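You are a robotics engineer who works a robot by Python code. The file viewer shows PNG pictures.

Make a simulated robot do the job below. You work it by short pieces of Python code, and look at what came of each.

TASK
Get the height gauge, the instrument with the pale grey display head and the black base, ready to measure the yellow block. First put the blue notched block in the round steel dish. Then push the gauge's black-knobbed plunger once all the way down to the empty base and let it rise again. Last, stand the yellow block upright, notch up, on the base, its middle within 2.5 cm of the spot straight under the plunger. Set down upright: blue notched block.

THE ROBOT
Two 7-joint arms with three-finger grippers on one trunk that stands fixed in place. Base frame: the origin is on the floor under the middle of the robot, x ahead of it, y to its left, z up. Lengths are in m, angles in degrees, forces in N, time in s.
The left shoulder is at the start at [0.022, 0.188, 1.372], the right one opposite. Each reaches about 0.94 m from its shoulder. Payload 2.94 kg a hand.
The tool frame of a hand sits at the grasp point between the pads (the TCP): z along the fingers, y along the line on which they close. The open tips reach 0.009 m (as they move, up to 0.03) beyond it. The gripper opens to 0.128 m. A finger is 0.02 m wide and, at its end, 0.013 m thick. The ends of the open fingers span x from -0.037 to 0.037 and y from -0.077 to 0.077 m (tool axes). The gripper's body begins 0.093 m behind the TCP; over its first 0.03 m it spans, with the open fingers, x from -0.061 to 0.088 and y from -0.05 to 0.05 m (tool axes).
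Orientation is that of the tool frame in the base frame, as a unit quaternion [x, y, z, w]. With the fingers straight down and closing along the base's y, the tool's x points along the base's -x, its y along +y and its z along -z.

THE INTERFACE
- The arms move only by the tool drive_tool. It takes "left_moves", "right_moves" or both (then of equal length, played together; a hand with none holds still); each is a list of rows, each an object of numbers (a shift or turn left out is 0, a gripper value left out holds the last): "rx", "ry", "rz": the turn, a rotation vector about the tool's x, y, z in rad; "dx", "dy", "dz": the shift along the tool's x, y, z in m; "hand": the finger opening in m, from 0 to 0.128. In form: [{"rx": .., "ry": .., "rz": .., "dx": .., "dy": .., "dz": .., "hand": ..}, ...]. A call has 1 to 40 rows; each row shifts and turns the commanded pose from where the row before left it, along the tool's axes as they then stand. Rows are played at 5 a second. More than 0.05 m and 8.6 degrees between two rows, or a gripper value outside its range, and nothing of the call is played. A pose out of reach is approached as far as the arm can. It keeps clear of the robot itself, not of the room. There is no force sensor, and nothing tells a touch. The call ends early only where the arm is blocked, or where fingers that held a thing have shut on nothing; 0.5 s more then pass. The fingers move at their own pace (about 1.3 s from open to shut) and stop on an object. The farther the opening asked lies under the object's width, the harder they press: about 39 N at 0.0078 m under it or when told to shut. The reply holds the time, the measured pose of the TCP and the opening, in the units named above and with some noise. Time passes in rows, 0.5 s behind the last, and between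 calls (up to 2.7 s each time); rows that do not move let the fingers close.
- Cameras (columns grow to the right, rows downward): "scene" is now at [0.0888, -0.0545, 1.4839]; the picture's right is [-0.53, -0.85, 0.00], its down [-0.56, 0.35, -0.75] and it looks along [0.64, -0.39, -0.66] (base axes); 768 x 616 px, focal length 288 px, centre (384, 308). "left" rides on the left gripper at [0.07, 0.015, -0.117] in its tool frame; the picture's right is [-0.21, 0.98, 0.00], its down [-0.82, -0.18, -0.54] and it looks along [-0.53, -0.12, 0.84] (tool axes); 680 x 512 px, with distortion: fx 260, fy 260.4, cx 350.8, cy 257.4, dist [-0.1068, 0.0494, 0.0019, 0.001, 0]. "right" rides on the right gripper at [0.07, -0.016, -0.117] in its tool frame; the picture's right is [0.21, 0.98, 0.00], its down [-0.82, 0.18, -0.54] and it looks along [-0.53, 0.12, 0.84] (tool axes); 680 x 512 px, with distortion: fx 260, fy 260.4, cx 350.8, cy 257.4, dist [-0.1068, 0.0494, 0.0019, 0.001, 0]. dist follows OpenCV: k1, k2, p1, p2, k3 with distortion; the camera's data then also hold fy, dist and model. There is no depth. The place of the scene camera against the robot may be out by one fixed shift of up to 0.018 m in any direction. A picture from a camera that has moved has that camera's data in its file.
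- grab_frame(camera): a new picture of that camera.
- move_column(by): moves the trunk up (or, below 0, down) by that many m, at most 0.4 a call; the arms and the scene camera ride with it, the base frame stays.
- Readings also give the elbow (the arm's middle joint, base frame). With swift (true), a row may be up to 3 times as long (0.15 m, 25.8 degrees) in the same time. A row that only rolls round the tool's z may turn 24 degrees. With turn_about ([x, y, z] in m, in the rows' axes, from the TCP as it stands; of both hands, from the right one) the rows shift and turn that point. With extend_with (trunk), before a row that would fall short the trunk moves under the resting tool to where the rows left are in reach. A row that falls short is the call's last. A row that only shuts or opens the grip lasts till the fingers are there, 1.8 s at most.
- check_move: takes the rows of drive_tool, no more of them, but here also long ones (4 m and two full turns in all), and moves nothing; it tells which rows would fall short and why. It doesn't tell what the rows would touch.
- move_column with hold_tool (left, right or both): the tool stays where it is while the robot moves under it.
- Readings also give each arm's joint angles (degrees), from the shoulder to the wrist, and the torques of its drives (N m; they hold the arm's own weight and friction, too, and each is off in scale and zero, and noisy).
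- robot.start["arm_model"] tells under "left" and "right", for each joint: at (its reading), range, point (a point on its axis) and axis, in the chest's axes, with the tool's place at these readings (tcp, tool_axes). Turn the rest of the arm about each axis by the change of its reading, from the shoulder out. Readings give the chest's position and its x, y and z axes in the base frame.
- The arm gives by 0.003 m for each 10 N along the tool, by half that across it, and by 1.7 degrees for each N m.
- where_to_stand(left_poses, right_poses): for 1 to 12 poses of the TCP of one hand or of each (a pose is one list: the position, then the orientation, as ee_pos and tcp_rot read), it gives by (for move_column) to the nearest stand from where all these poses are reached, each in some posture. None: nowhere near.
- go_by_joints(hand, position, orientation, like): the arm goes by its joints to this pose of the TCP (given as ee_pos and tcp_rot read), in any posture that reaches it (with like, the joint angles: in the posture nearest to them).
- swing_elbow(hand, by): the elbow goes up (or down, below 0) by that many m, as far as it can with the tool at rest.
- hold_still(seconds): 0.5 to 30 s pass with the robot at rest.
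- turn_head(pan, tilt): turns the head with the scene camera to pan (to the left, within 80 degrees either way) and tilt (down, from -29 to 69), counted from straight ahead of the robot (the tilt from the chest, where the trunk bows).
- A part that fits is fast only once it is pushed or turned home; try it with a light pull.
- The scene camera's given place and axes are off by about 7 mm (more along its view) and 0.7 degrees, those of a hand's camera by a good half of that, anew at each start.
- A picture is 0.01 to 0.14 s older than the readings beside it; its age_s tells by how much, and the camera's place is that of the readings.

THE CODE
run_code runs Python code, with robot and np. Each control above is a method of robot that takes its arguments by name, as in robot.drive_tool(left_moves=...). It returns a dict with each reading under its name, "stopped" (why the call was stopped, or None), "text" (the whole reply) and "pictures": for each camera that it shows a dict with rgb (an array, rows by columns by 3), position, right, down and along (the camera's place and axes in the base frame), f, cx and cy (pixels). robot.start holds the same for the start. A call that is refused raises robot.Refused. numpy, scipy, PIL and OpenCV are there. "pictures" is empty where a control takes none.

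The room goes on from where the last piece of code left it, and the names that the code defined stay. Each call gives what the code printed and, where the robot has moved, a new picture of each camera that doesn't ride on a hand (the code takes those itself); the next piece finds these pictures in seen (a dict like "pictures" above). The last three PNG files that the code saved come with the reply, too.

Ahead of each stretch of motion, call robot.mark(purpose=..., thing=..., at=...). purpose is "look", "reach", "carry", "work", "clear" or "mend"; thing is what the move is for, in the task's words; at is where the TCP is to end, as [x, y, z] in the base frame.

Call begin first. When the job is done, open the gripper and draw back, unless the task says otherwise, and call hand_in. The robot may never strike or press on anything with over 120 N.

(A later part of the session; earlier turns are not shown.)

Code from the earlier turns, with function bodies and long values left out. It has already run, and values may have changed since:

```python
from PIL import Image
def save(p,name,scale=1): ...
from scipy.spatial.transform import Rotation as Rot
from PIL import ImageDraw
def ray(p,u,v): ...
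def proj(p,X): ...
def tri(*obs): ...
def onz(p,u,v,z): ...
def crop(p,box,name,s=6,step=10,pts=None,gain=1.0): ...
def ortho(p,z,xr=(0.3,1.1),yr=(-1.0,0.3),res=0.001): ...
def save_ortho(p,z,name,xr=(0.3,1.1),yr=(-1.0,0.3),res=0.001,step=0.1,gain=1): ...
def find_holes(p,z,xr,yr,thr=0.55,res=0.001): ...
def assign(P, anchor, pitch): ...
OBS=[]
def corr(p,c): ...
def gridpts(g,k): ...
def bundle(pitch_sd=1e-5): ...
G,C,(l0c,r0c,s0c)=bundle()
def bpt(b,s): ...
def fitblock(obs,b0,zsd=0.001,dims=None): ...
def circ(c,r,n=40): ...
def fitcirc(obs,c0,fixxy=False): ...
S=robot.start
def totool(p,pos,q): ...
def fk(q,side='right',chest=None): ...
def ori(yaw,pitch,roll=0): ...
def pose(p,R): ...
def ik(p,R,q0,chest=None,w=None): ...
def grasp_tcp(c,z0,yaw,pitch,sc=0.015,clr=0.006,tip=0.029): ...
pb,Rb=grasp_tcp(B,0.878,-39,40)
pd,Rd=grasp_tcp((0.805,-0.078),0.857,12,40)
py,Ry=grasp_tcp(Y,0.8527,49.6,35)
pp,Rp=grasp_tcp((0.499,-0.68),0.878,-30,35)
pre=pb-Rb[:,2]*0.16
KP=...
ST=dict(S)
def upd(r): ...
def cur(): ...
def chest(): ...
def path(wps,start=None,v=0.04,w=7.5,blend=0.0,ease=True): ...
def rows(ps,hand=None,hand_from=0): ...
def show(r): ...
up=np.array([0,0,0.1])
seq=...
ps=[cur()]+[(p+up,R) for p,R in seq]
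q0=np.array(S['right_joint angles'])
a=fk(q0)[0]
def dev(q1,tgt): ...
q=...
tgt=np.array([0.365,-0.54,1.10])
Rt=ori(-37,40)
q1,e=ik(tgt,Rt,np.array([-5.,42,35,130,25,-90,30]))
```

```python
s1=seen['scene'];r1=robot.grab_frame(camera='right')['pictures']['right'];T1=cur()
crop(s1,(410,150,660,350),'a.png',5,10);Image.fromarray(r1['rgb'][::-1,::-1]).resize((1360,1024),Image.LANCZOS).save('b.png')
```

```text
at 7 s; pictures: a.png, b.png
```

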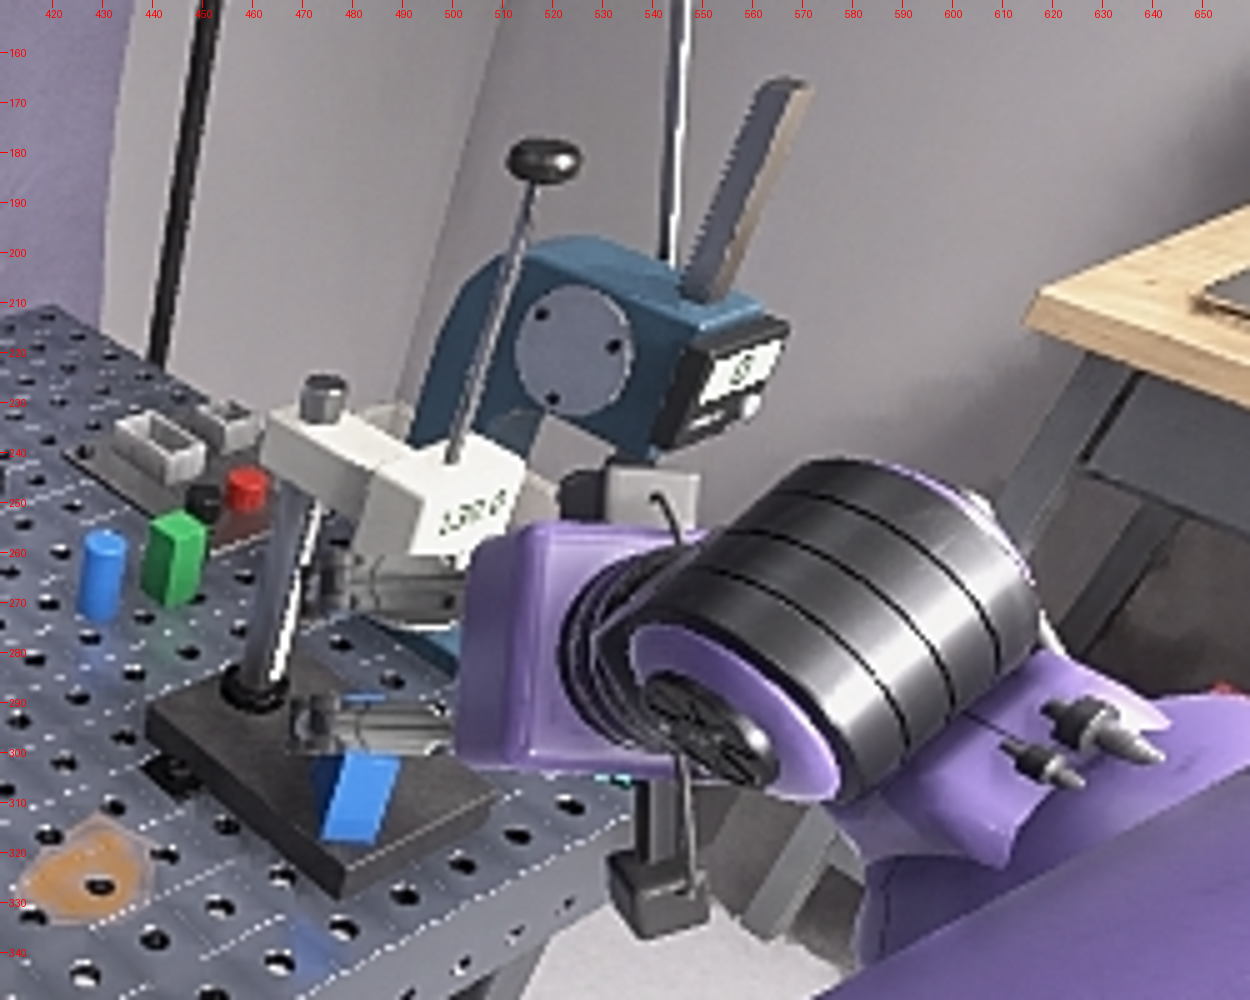

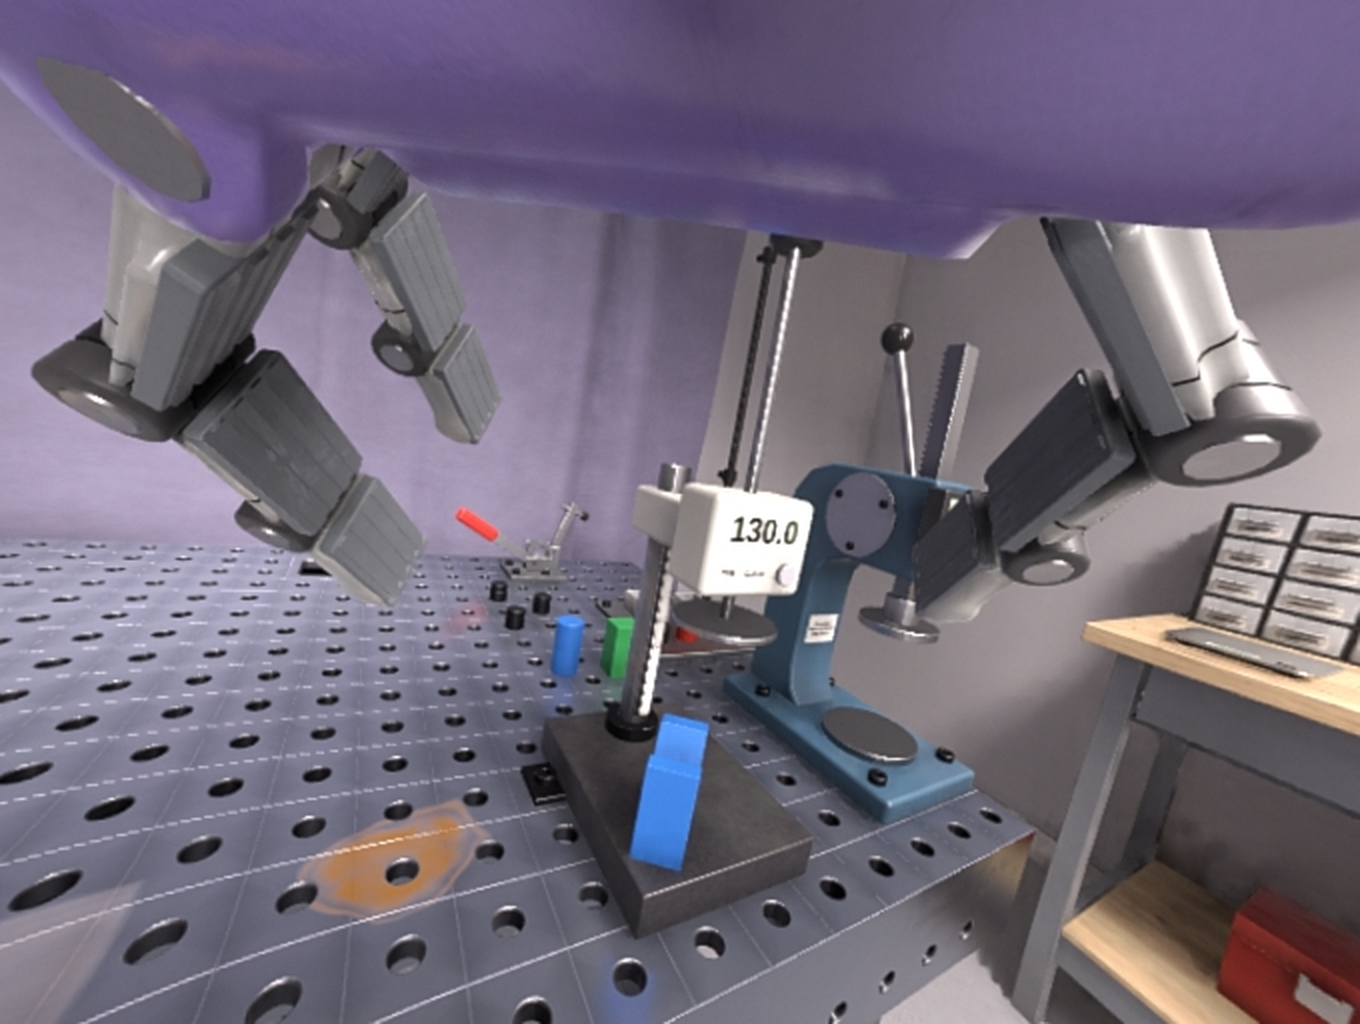

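```python
r=upd(robot.move_column(by=-0.1));show(r);print(ST['chest axes'],ST['left_ee_pos'])
r2=robot.grab_frame(camera='right')['pictures']['right'];T2=cur()
s2=robot.grab_frame(camera='scene')['pictures']['scene'];l2=robot.grab_frame(camera='left')['pictures']['left']
def addobs(cam,p,xr=(0.4,1.1),yr=(-1,0.3),thr=0.72,tol=0.15):
    pc=corr(p,C[cam]);P,sc=find_holes(pc,G[2],xr,yr,thr)
    c,s=np.cos(G[3]),np.sin(G[3]);d=P[:,:2]-G[:2];ij=np.stack([c*d[:,0]+s*d[:,1],-s*d[:,0]+c*d[:,1]],1)/G[4]
    k=np.round(ij);ok=np.abs(ij-k).max(1)<tol
    print(cam,len(P),ok.sum(),'median off mm',(np.median((ij-k)[ok],0)*50).round(1))
    OBS.append((cam,p,proj(pc,P[ok]),k[ok]))
addobs('right',r1,(0.4,0.8),(-0.95,-0.2));addobs('right',r2,(0.4,0.7),(-0.9,-0.3));addobs('scene',s1);addobs('scene',s2);addobs('left',l2)
G,C,(l0c,r0c,s0c,r1c,r2c,s1c,s2c,l2c)=bundle(0.001)
crop(r2,(230,60,440,400),'a.png',4,10);crop(r1,(250,30,430,290),'b.png',5,10)
```

```text
stopped: None | t 8.9 pos [ 0.3641 -0.54    1.0633] yaw -36.9 pitch 40.0 yz -0.1 grip 0.1281
  q [-17.5, 47.8, 35.5, 137.4, 26.8, -77.3, 47.5] tau [0.3, 13.56, 8.36, 4.95, -1.04, 1.19, -0.02] elbow [-0.0975, -0.4755, 1.1068] chest [0.0132, 0.0004, 1.3076]
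[[0.9644, 0.0, -0.2646], [0.0, 1.0, 0.0001], [0.2646, -0.0001, 0.9644]] [0.4356, -0.0201, 1.4655]
right 54 53 median off mm [-1.7  4.5]
right 37 29 median off mm [-5.  4.]
scene 249 235 median off mm [ 0.8 -0. ]
scene 247 236 median off mm [ 0.5 -0. ]
left 229 204 median off mm [-0.2  1.9]
grid [ 0.525  -0.5039  0.8531 -0.0016  0.0499] sd [0.0013 0.002  0.0024 0.0022 0.0001] rms px 0.2919402641222703
left [-0.0015 -0.0001 -0.0019] [-0.11  0.04  0.1 ]
right [ 0.0033 -0.0005  0.004 ] [-0.12 -0.2  -0.39]
scene [0.0114 0.0054 0.0164] [-0.63  0.34 -0.28]
at 9 s; pictures: scene, a.png, b.png
```

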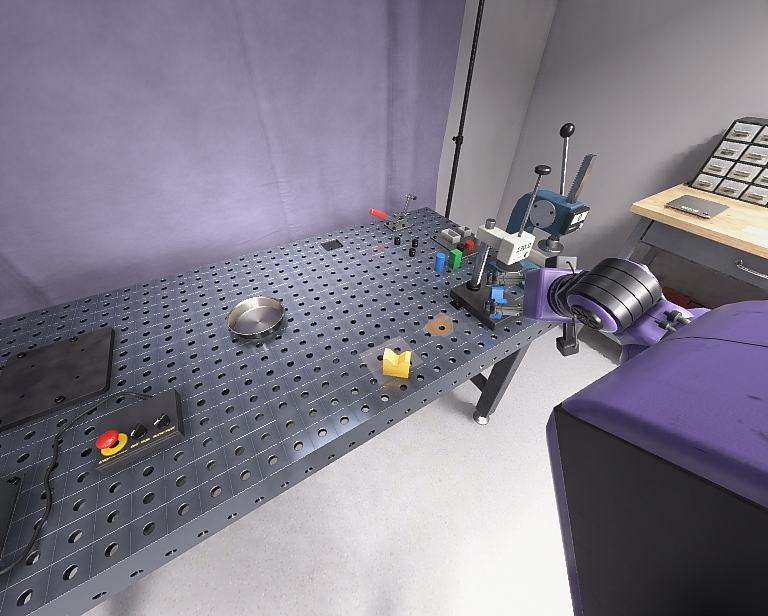

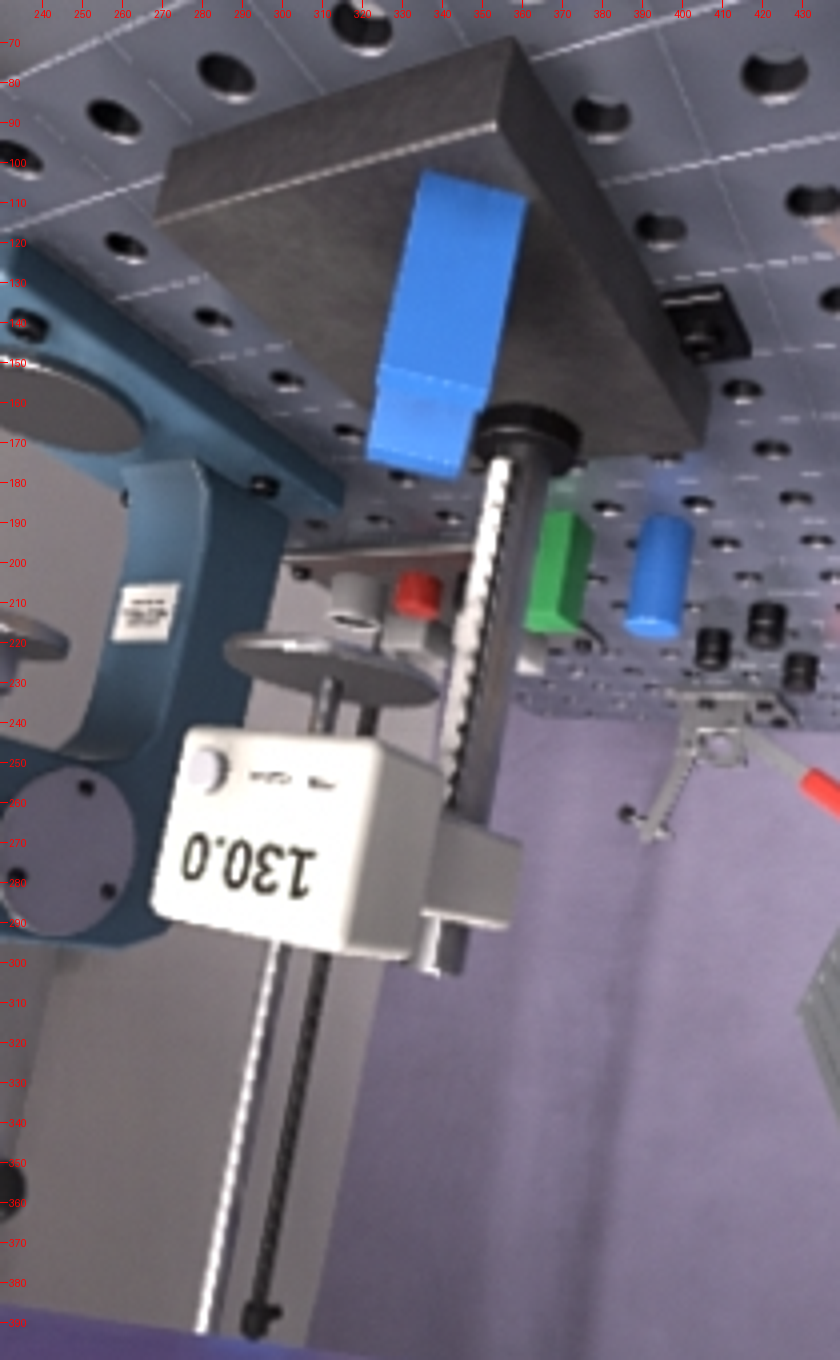

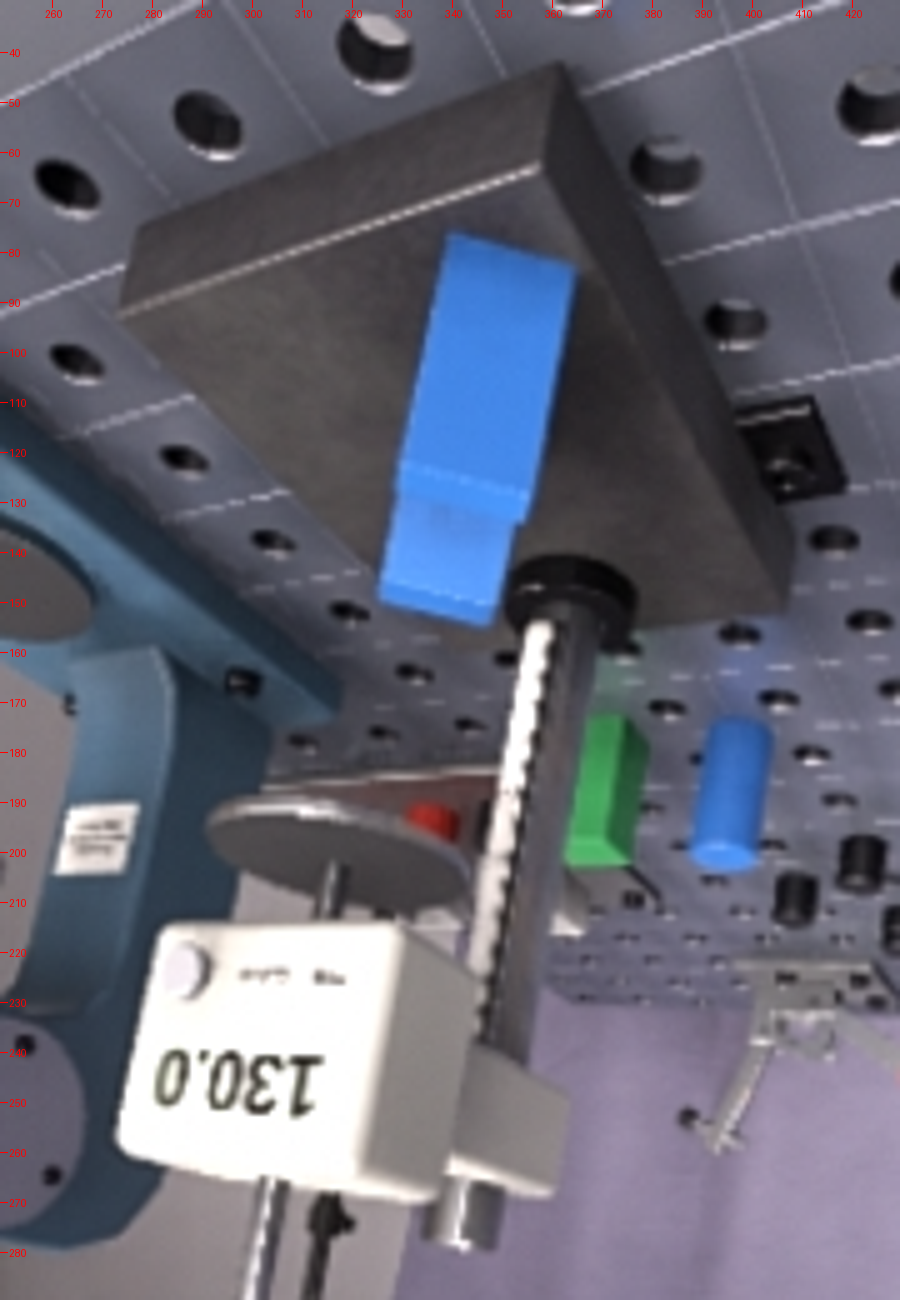

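```python
print('base fl top',tri((l0c,167.3,185.6),(r0c,254.5,142),(r1c,357.5,63),(r2c,353.5,90.5),(s1c,477.5,323.5)))
print('base fr top',tri((l0c,133,195),(r0c,210,134),(r1c,273.3,92.8),(r2c,268,114.7),(s1c,508.5,308.5)))
print('base fl bottom',onz(r1c,361.5,41.3,G[2]),onz(r2c,357.8,68.3,G[2]))
print('rod on platen',tri((r1c,316.7,202.5),(r2c,311.8,229),(s2c,513,267)))
print('rod in head',tri((l0c,107,240),(r0c,194,180.5),(s1c,499.8,241.7)))
print('knob',tri((l0c,41,276),(r0c,149,205),(s1c,518.3,181.8),(s2c,542.5,170.5),(r1c,280.7,391.5)))
B=fitblock([(l0c,(1,-1,1),(145.6,213)),(r0c,(1,-1,1),(222.7,163)),(l0c,(1,1,1),(156,217.7)),(r0c,(1,1,1),(231,170.9)),(l0c,(-1,-1,1),(146.5,197.5)),(r0c,(-1,-1,1),(235.5,148.5)),(l0c,(-1,-1,0),(161,189.7)),(r0c,(-1,-1,0),(244.5,144)),(l0c,(-1,1,0),(169.8,194.5)),(r0c,(-1,1,0),(252.3,152)),(l0c,(1,1,0),(168,209.7)),(l0c,(-1,1,1),(157.7,202)),
(r1c,(-1,-1,0),(339,75.7)),(r1c,(-1,1,0),(365,82.5)),(r1c,(-1,-1,1),(329.2,121.7)),(r1c,(-1,1,1),(355.6,128)),(r1c,(1,-1,1),(325,150)),(r1c,(1,1,1),(347.8,154.8)),
(r2c,(-1,-1,0),(334.8,101.7)),(r2c,(-1,1,0),(361.5,108.8)),(r2c,(-1,-1,1),(323.8,150.3)),(r2c,(-1,1,1),(352,156.8)),(r2c,(1,-1,1),(321,174.3)),(r2c,(1,1,1),(344.3,179.3)),
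(s1c,(-1,1,0),(473.7,317.3)),(s1c,(-1,-1,0),(484.2,318.3))],np.array([0.48,-0.65,0.878,-0.7,0.06,0.03,0.07]),0.003)
crop(l2,(0,0,300,330),'a.png',3,20,gain=1.3);crop(s2,(440,150,690,370),'b.png',5,10)
```

```text
base fl top (array([ 0.4414, -0.6136,  0.8806]), [0.0007, 0.0031, 0.0015, 0.0011, 0.0034])
base fr top (array([ 0.4417, -0.7422,  0.88  ]), [0.0005, 0.0006, 0.0014, 0.0007, 0.0017])
base fl bottom [ 0.4412 -0.6148  0.8531] [ 0.441  -0.6147  0.8531]
rod on platen (array([ 0.4783, -0.6631,  1.0241]), [0.0017, 0.0025, 0.0025])
rod in head (array([ 0.5004, -0.6796,  1.0972]), [0.0012, 0.001, 0.0011])
knob (array([ 0.4994, -0.6798,  1.2478]), [0.002, 0.0003, 0.0005, 0.0024, 0.0013])
[ 0.4821 -0.6499  0.8812] -38.6 [0.0602 0.0305 0.0617] res [ 0.5  0.8  1.  -0.4 -0.4  0.5  0.2 -0.1  0.2  0.9 -0.7  0.4 -0.8 -0.6
  0.4 -0.2 -0.1  0.3 -0.5 -0.1  0.3  0.3  0.4  0.2 -1.  -0.1 -0.4 -0.4
 -0.1 -0.3 -0.   0.3  0.4  0.  -0.7 -0.2 -0.2 -0.   0.  -0.3 -0.1  0.3
  0.6 -0.2  0.7  0.1 -0.3 -0.2 -0.  -0.2 -0.1 -0.1 -0.2]
at 9 s; pictures: a.png, b.png
```

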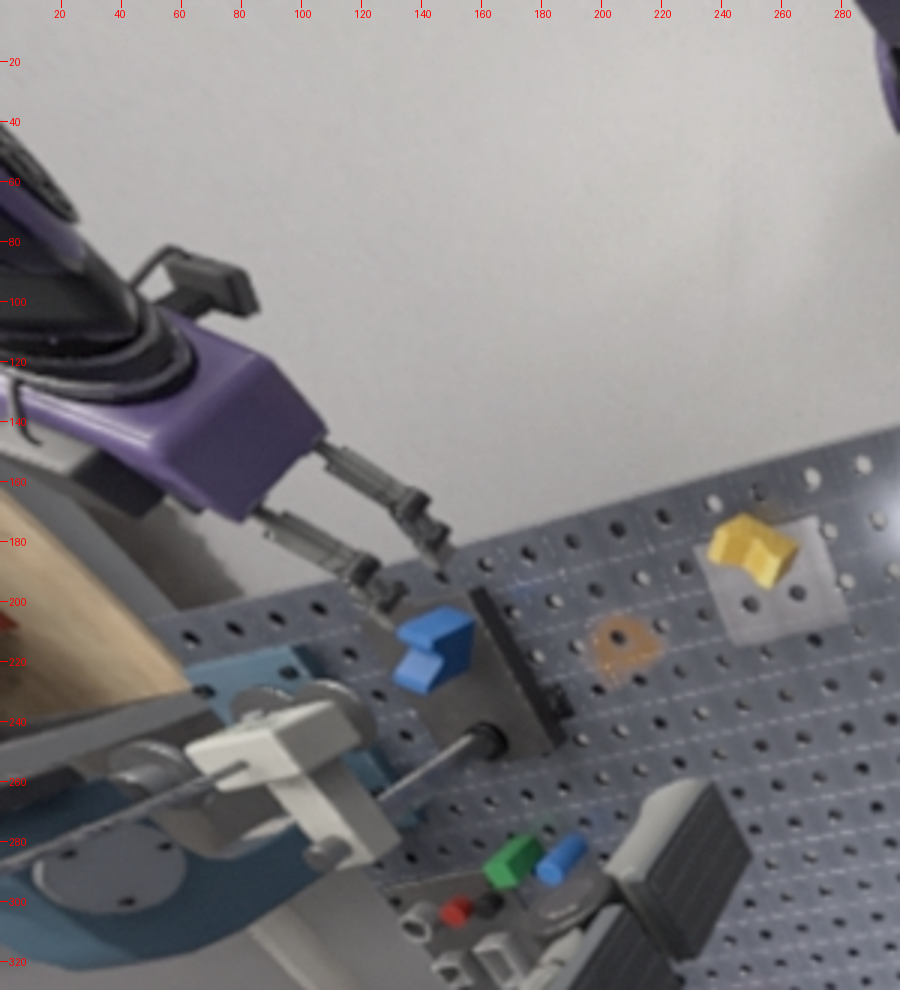

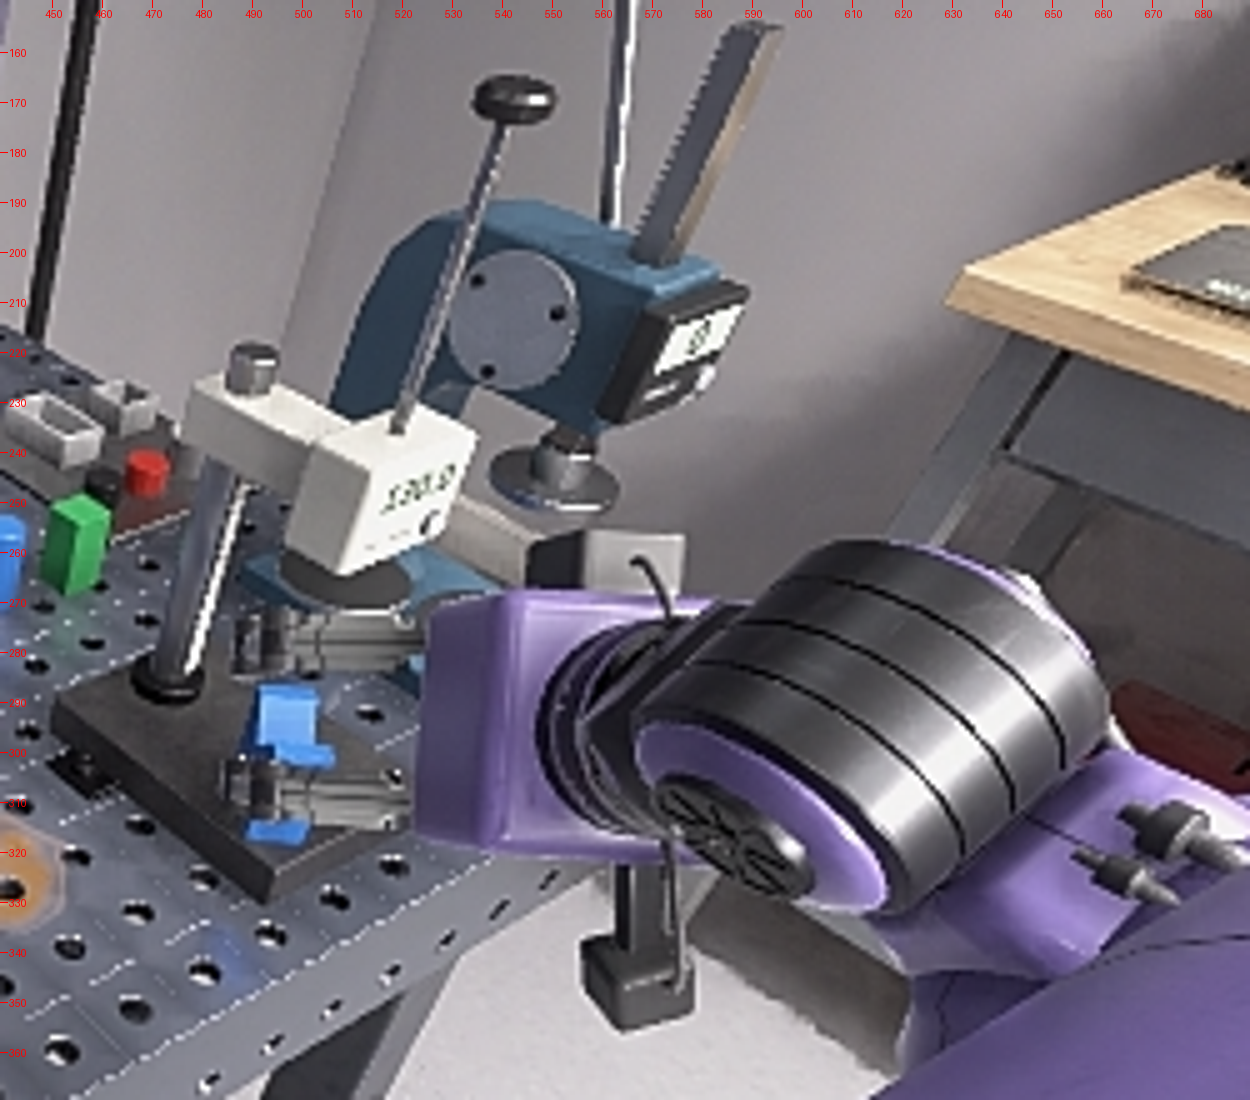

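```python
ZB=0.881
pb,Rb=grasp_tcp(B,ZB,-38.6,40)
def go(wps,hand=None,hand_from=0,extra=[],check=True,**k):
    rw=rows(path(wps,**k),hand,hand_from)+extra
    if check:
        t=robot.check_move(right_moves=rw)['text']
        if 'every row' not in t: print('NOT MOVED',len(rw),t);return None
    r=upd(robot.drive_tool(right_moves=rw));print(len(rw),'rows');show(r);return r
def pics():
    return [corr(robot.grab_frame(camera=c)['pictures'][c],C[c]) for c in('right','scene','left')]
def flip(p,name,pts=None,s=2):
    im=Image.fromarray(p['rgb']).resize((680*s,512*s),Image.LANCZOS);d=ImageDraw.Draw(im)
    if pts is not None:
        for u,v in proj(p,pts):
            X,Y_=(u+.5)*s,(v+.5)*s;d.ellipse([X-3,Y_-3,X+3,Y_+3],outline='lime')
    im.rotate(180).save(name)
def corners(b): return np.array([bpt(b,(i,j,k)) for i in(-1,1) for j in(-1,1) for k in(0,1)])
robot.mark(purpose='reach',thing='blue notched block',at=pb.tolist())
go([(pb-Rb[:,2]*0.055,Rb)],hand=0.066,v=0.03)
r3,s3,l3=pics();T3=cur()
flip(r3,'a.png',corners(B));crop(l3,(30,130,230,300),'b.png',5,10,gain=1.3)
```

```text
7 rows
stopped: None | t 10.7 pos [ 0.4452 -0.6188  0.9675] yaw -38.9 pitch 40.2 yz -0.1 grip 0.0654
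  q [-4.9, 47.6, 23.9, 111.1, 20.3, -62.6, 43.0] tau [4.4, 16.66, 9.56, 7.11, -0.86, 1.15, 0.05] elbow [-0.0253, -0.4745, 1.0724] chest [0.0157, -0.0006, 1.3082]
at 11 s; pictures: scene, a.png, b.png
```

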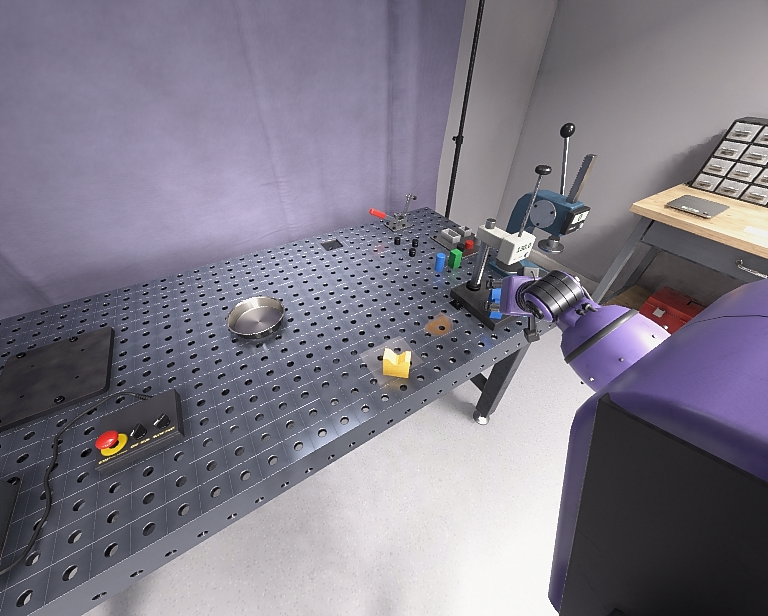

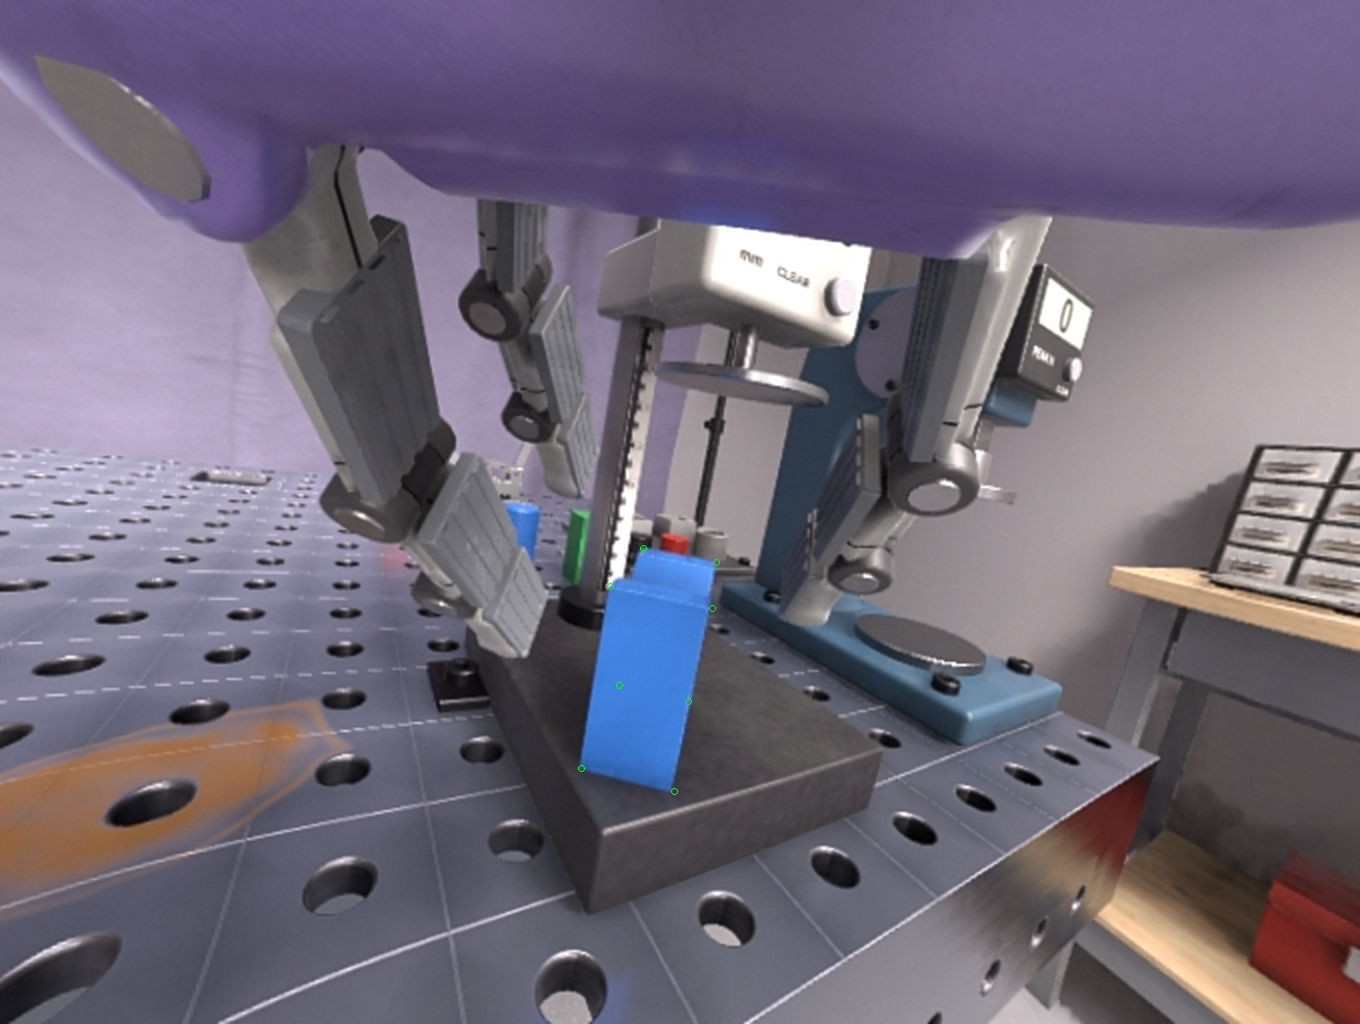

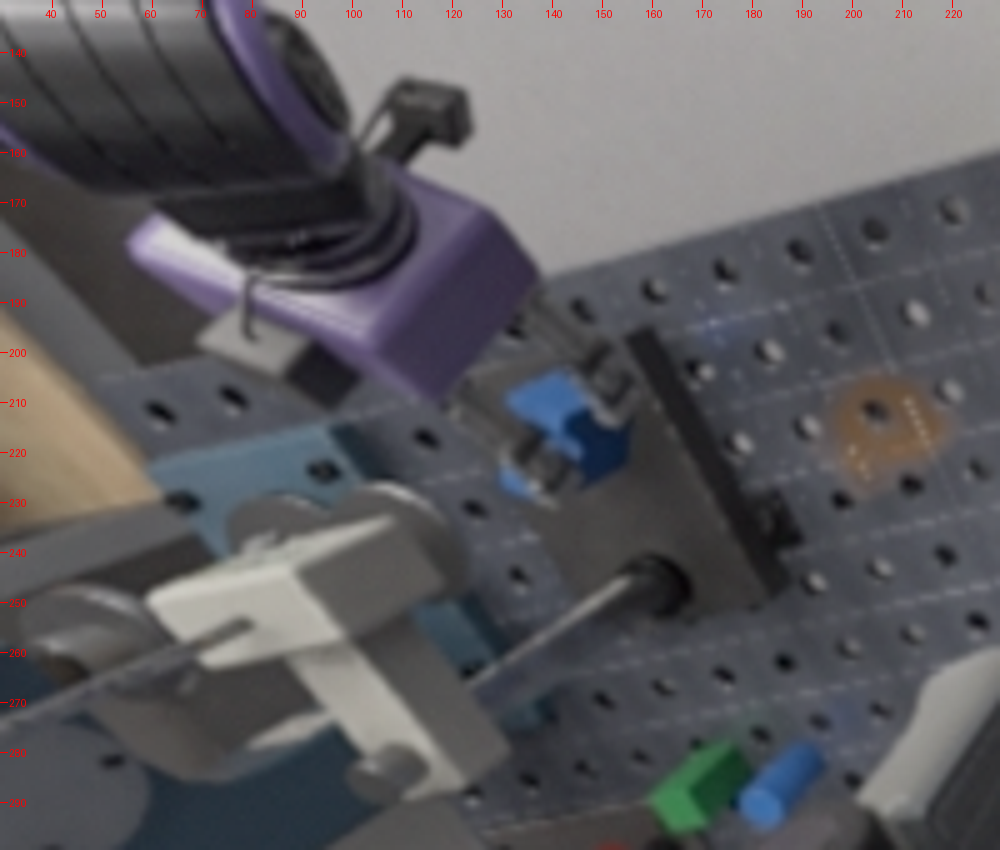

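```python
def unf(x,y): return 680-x/2-.5,512-y/2-.5
def tt(p,T): return totool(p,T[0],Rot.from_matrix(T[1]).as_quat())
def onplane(p,uv,ax,val):
    o,d=ray(p,*uv);return (o+d*(val-o[ax])/d[ax]).round(4)
t3=tt(r3,T3);print(t3['position'])
for n,uv,x,y in(('near',(528,657),0.036,0.0327),('near -x',(547,598),0.018,0.0327),('far',(584,495),-0.018,0.0327),('thumb',(782,620),0.009,-0.0327)):
    print(n,onplane(t3,unf(*uv),0,x),onplane(t3,unf(*uv),1,y),onplane(t3,unf(*uv),2,0.028))
print(((corners(B)-pb)@Rb).round(4))
t1=tt(r1c,T1)
for n,uv,x,y in(('near',(392,603),0.036,0.064),('near -x',(427,543),0.018,0.064),('far',(478,442),-0.018,0.064),('thumb',(915,617),0.009,-0.064)):
    print(n,onplane(t1,unf(*uv),0,x),onplane(t1,unf(*uv),1,y),onplane(t1,unf(*uv),2,0.008))
```

```text
[ 0.06664019 -0.01227527 -0.11229335]
near [0.036  0.027  0.0164] [0.0316 0.0327 0.035 ] [0.0332 0.0306 0.028 ]
near -x [0.018  0.0289 0.0209] [0.0135 0.0327 0.0333] [0.0154 0.0311 0.028 ]
far [-0.018   0.0292  0.0222] [-0.0251  0.0327  0.0334] [-0.0217  0.031   0.028 ]
thumb [ 0.009  -0.0357  0.0238] [ 0.0164 -0.0327  0.0063] [ 0.0072 -0.0364  0.028 ]
[[ 0.0552 -0.0153  0.0164]
 [ 0.0079 -0.0153 -0.0233]
 [ 0.0552  0.0153  0.0164]
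 [ 0.0079  0.0153 -0.0233]
 [ 0.0165 -0.0153  0.0625]
 [-0.0308 -0.0153  0.0229]
 [ 0.0165  0.0153  0.0625]
 [-0.0308  0.0153  0.0229]]
near [ 0.036  0.057 -0.001] [0.0329 0.064  0.0103] [0.0335 0.0626 0.008 ]
near -x [0.018  0.0577 0.0018] [0.0136 0.064  0.0122] [0.0154 0.0614 0.008 ]
far [-0.018   0.0597  0.0043] [-0.0231  0.064   0.0114] [-0.0207  0.0619  0.008 ]
thumb [ 0.009  -0.0662  0.0055] [ 0.0114 -0.064   0.0007] [ 0.0078 -0.0673  0.008 ]
at 11 s; pictures: none, as the robot has not moved
```

```python
TRIM=np.array([0.002,0.002,0.0])
pb2=pb+Rb@TRIM
robot.mark(purpose='reach',thing='blue notched block',at=pb2.tolist())
go([(pb2,Rb)],v=0.018,extra=[{'hand':0.022},{}])
r4,s4,l4=pics();T4=cur()
flip(r4,'a.png',corners(B));crop(l4,(30,130,230,300),'b.png',5,10,gain=1.3)
```

```text
7 rows
stopped: None | t 13.4 pos [ 0.478  -0.6437  0.9326] yaw -38.2 pitch 39.6 yz 0.0 grip 0.0301
  q [0.3, 47.3, 20.5, 100.7, 19.4, -55.8, 40.5] tau [6.24, 18.64, 9.24, 7.31, -0.7, 1.24, -0.02] elbow [-0.0003, -0.4752, 1.0612] chest [0.0154, -0.0006, 1.3082]
at 13 s; pictures: scene, a.png, b.png
```

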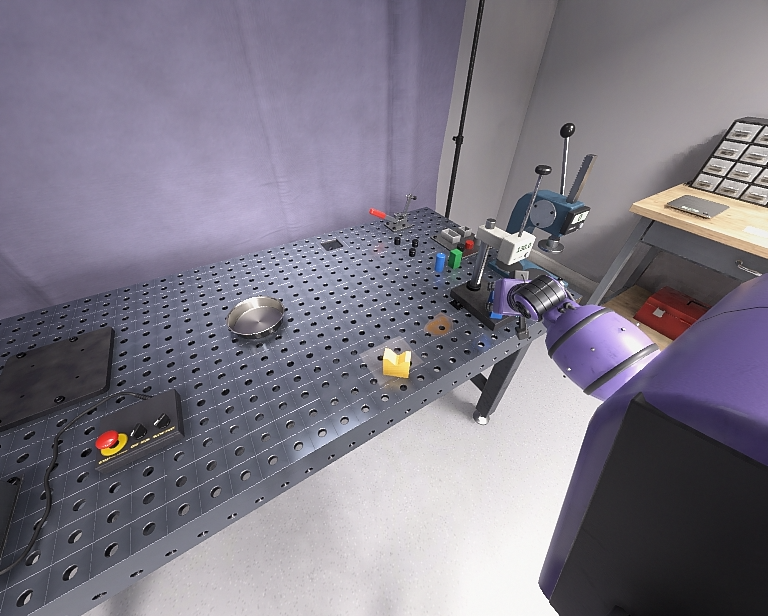

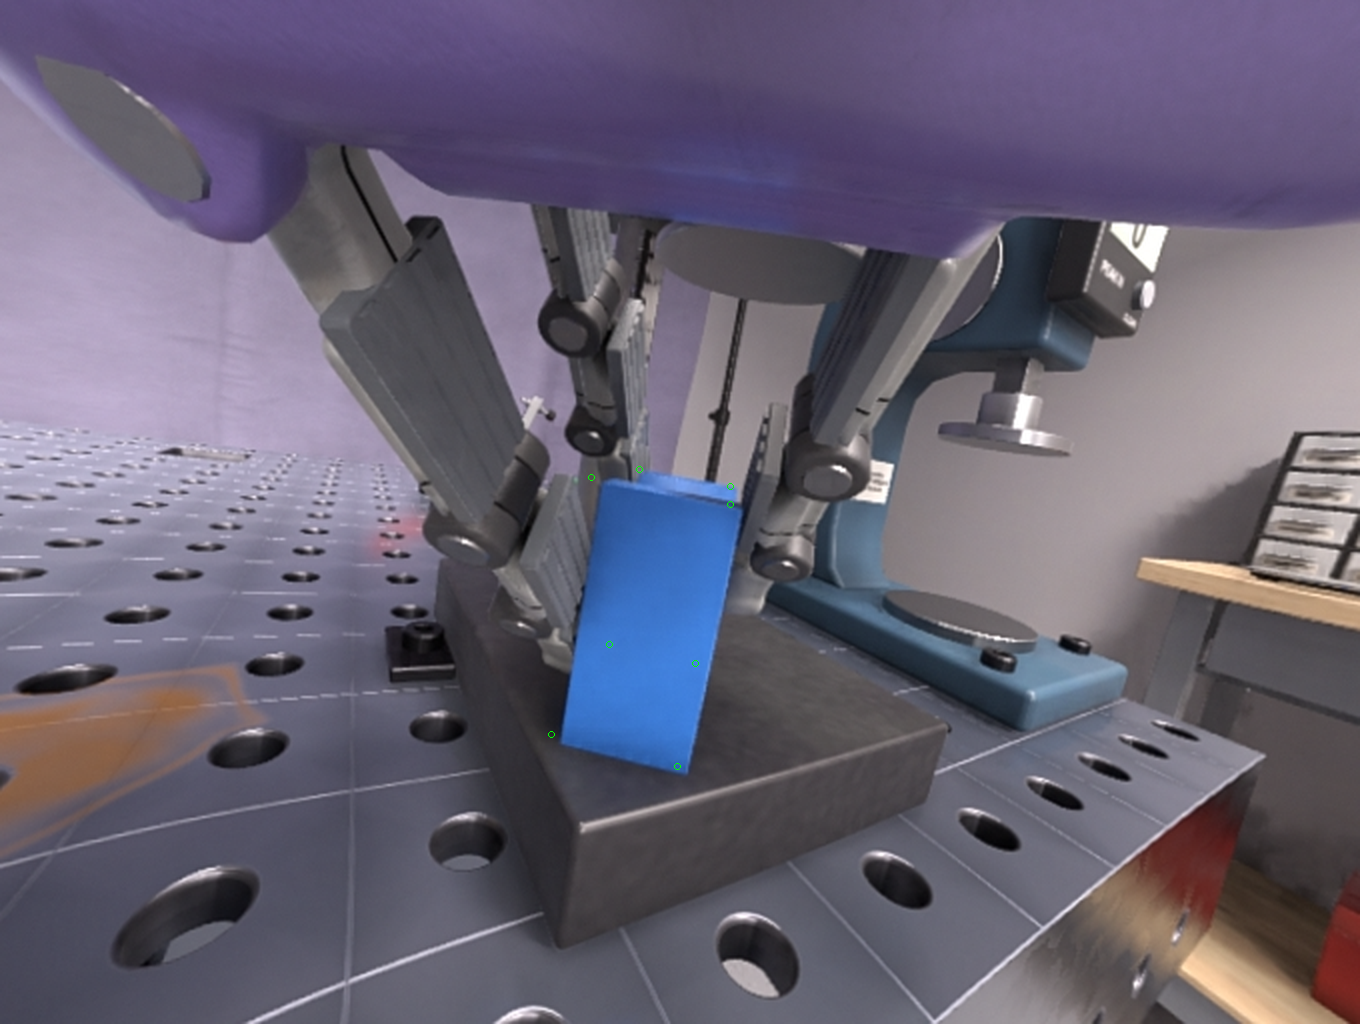

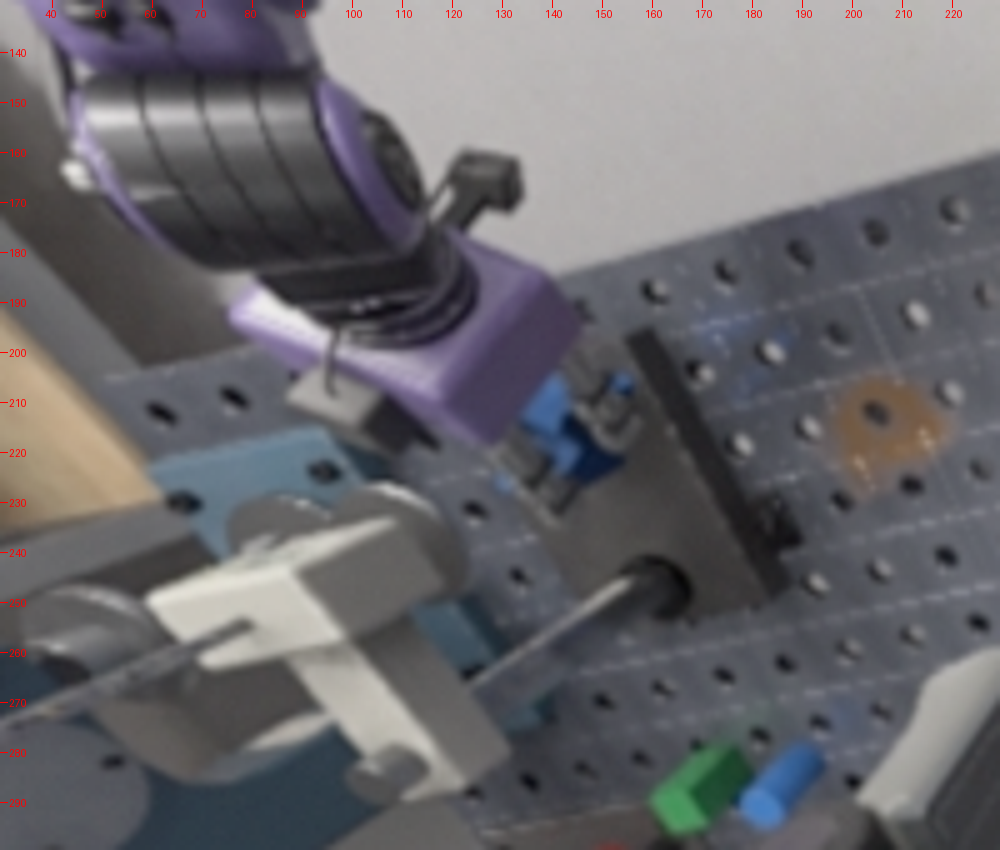

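```python
Bt=T4[1].T@(np.array([B[0],B[1],ZB])-T4[0]);Bt[1]=0;print('block foot in tool',Bt)
D=np.array([0.805,-0.076,0.857])
Rd=ori(10,39.8);pd=D-Rd@Bt
robot.mark(purpose='carry',thing='blue notched block',at=pd.tolist())
p0,R0=cur()
wps=[(p0+[-0.006,0.006,0.022],R0),(np.array([0.45,-0.59,0.985]),ori(-36,39.8)),(np.array([0.50,-0.47,1.015]),ori(-27,39.8)),(pd+[-0.05,-0.05,0.105],ori(6,39.8)),(pd+[0,0,0.06],Rd)]
print(robot.check_move(right_moves=rows(path(wps+[(pd,Rd)],blend=0.7)))['text'])
r=go(wps,blend=0.7,v=0.036)
if r:
    r5,s5,l5=pics();T5=cur()
    flip(r5,'a.png',np.vstack([D,circ(D+[0,0,0.031],0.074)]));crop(s5,(190,230,370,380),'b.png',6,10);crop(l5,(290,170,440,300),'c.png',6,10,gain=1.3)
```

```text
block foot in tool [0.03523079 0.         0.03835486]
every row is in reach
22 rows
stopped: None | t 18.4 pos [ 0.7984 -0.0794  0.9728] yaw 9.8 pitch 39.9 yz 0.4 grip 0.0301
  q [58.3, 23.8, -25.2, 73.4, 17.5, -56.5, 27.2] tau [24.4, 7.46, 6.96, 9.25, -0.42, 1.56, -0.08] elbow [0.3251, -0.2737, 1.0743] chest [0.0152, -0.0007, 1.3084]
at 18 s; pictures: scene, a.png, b.png, c.png
```

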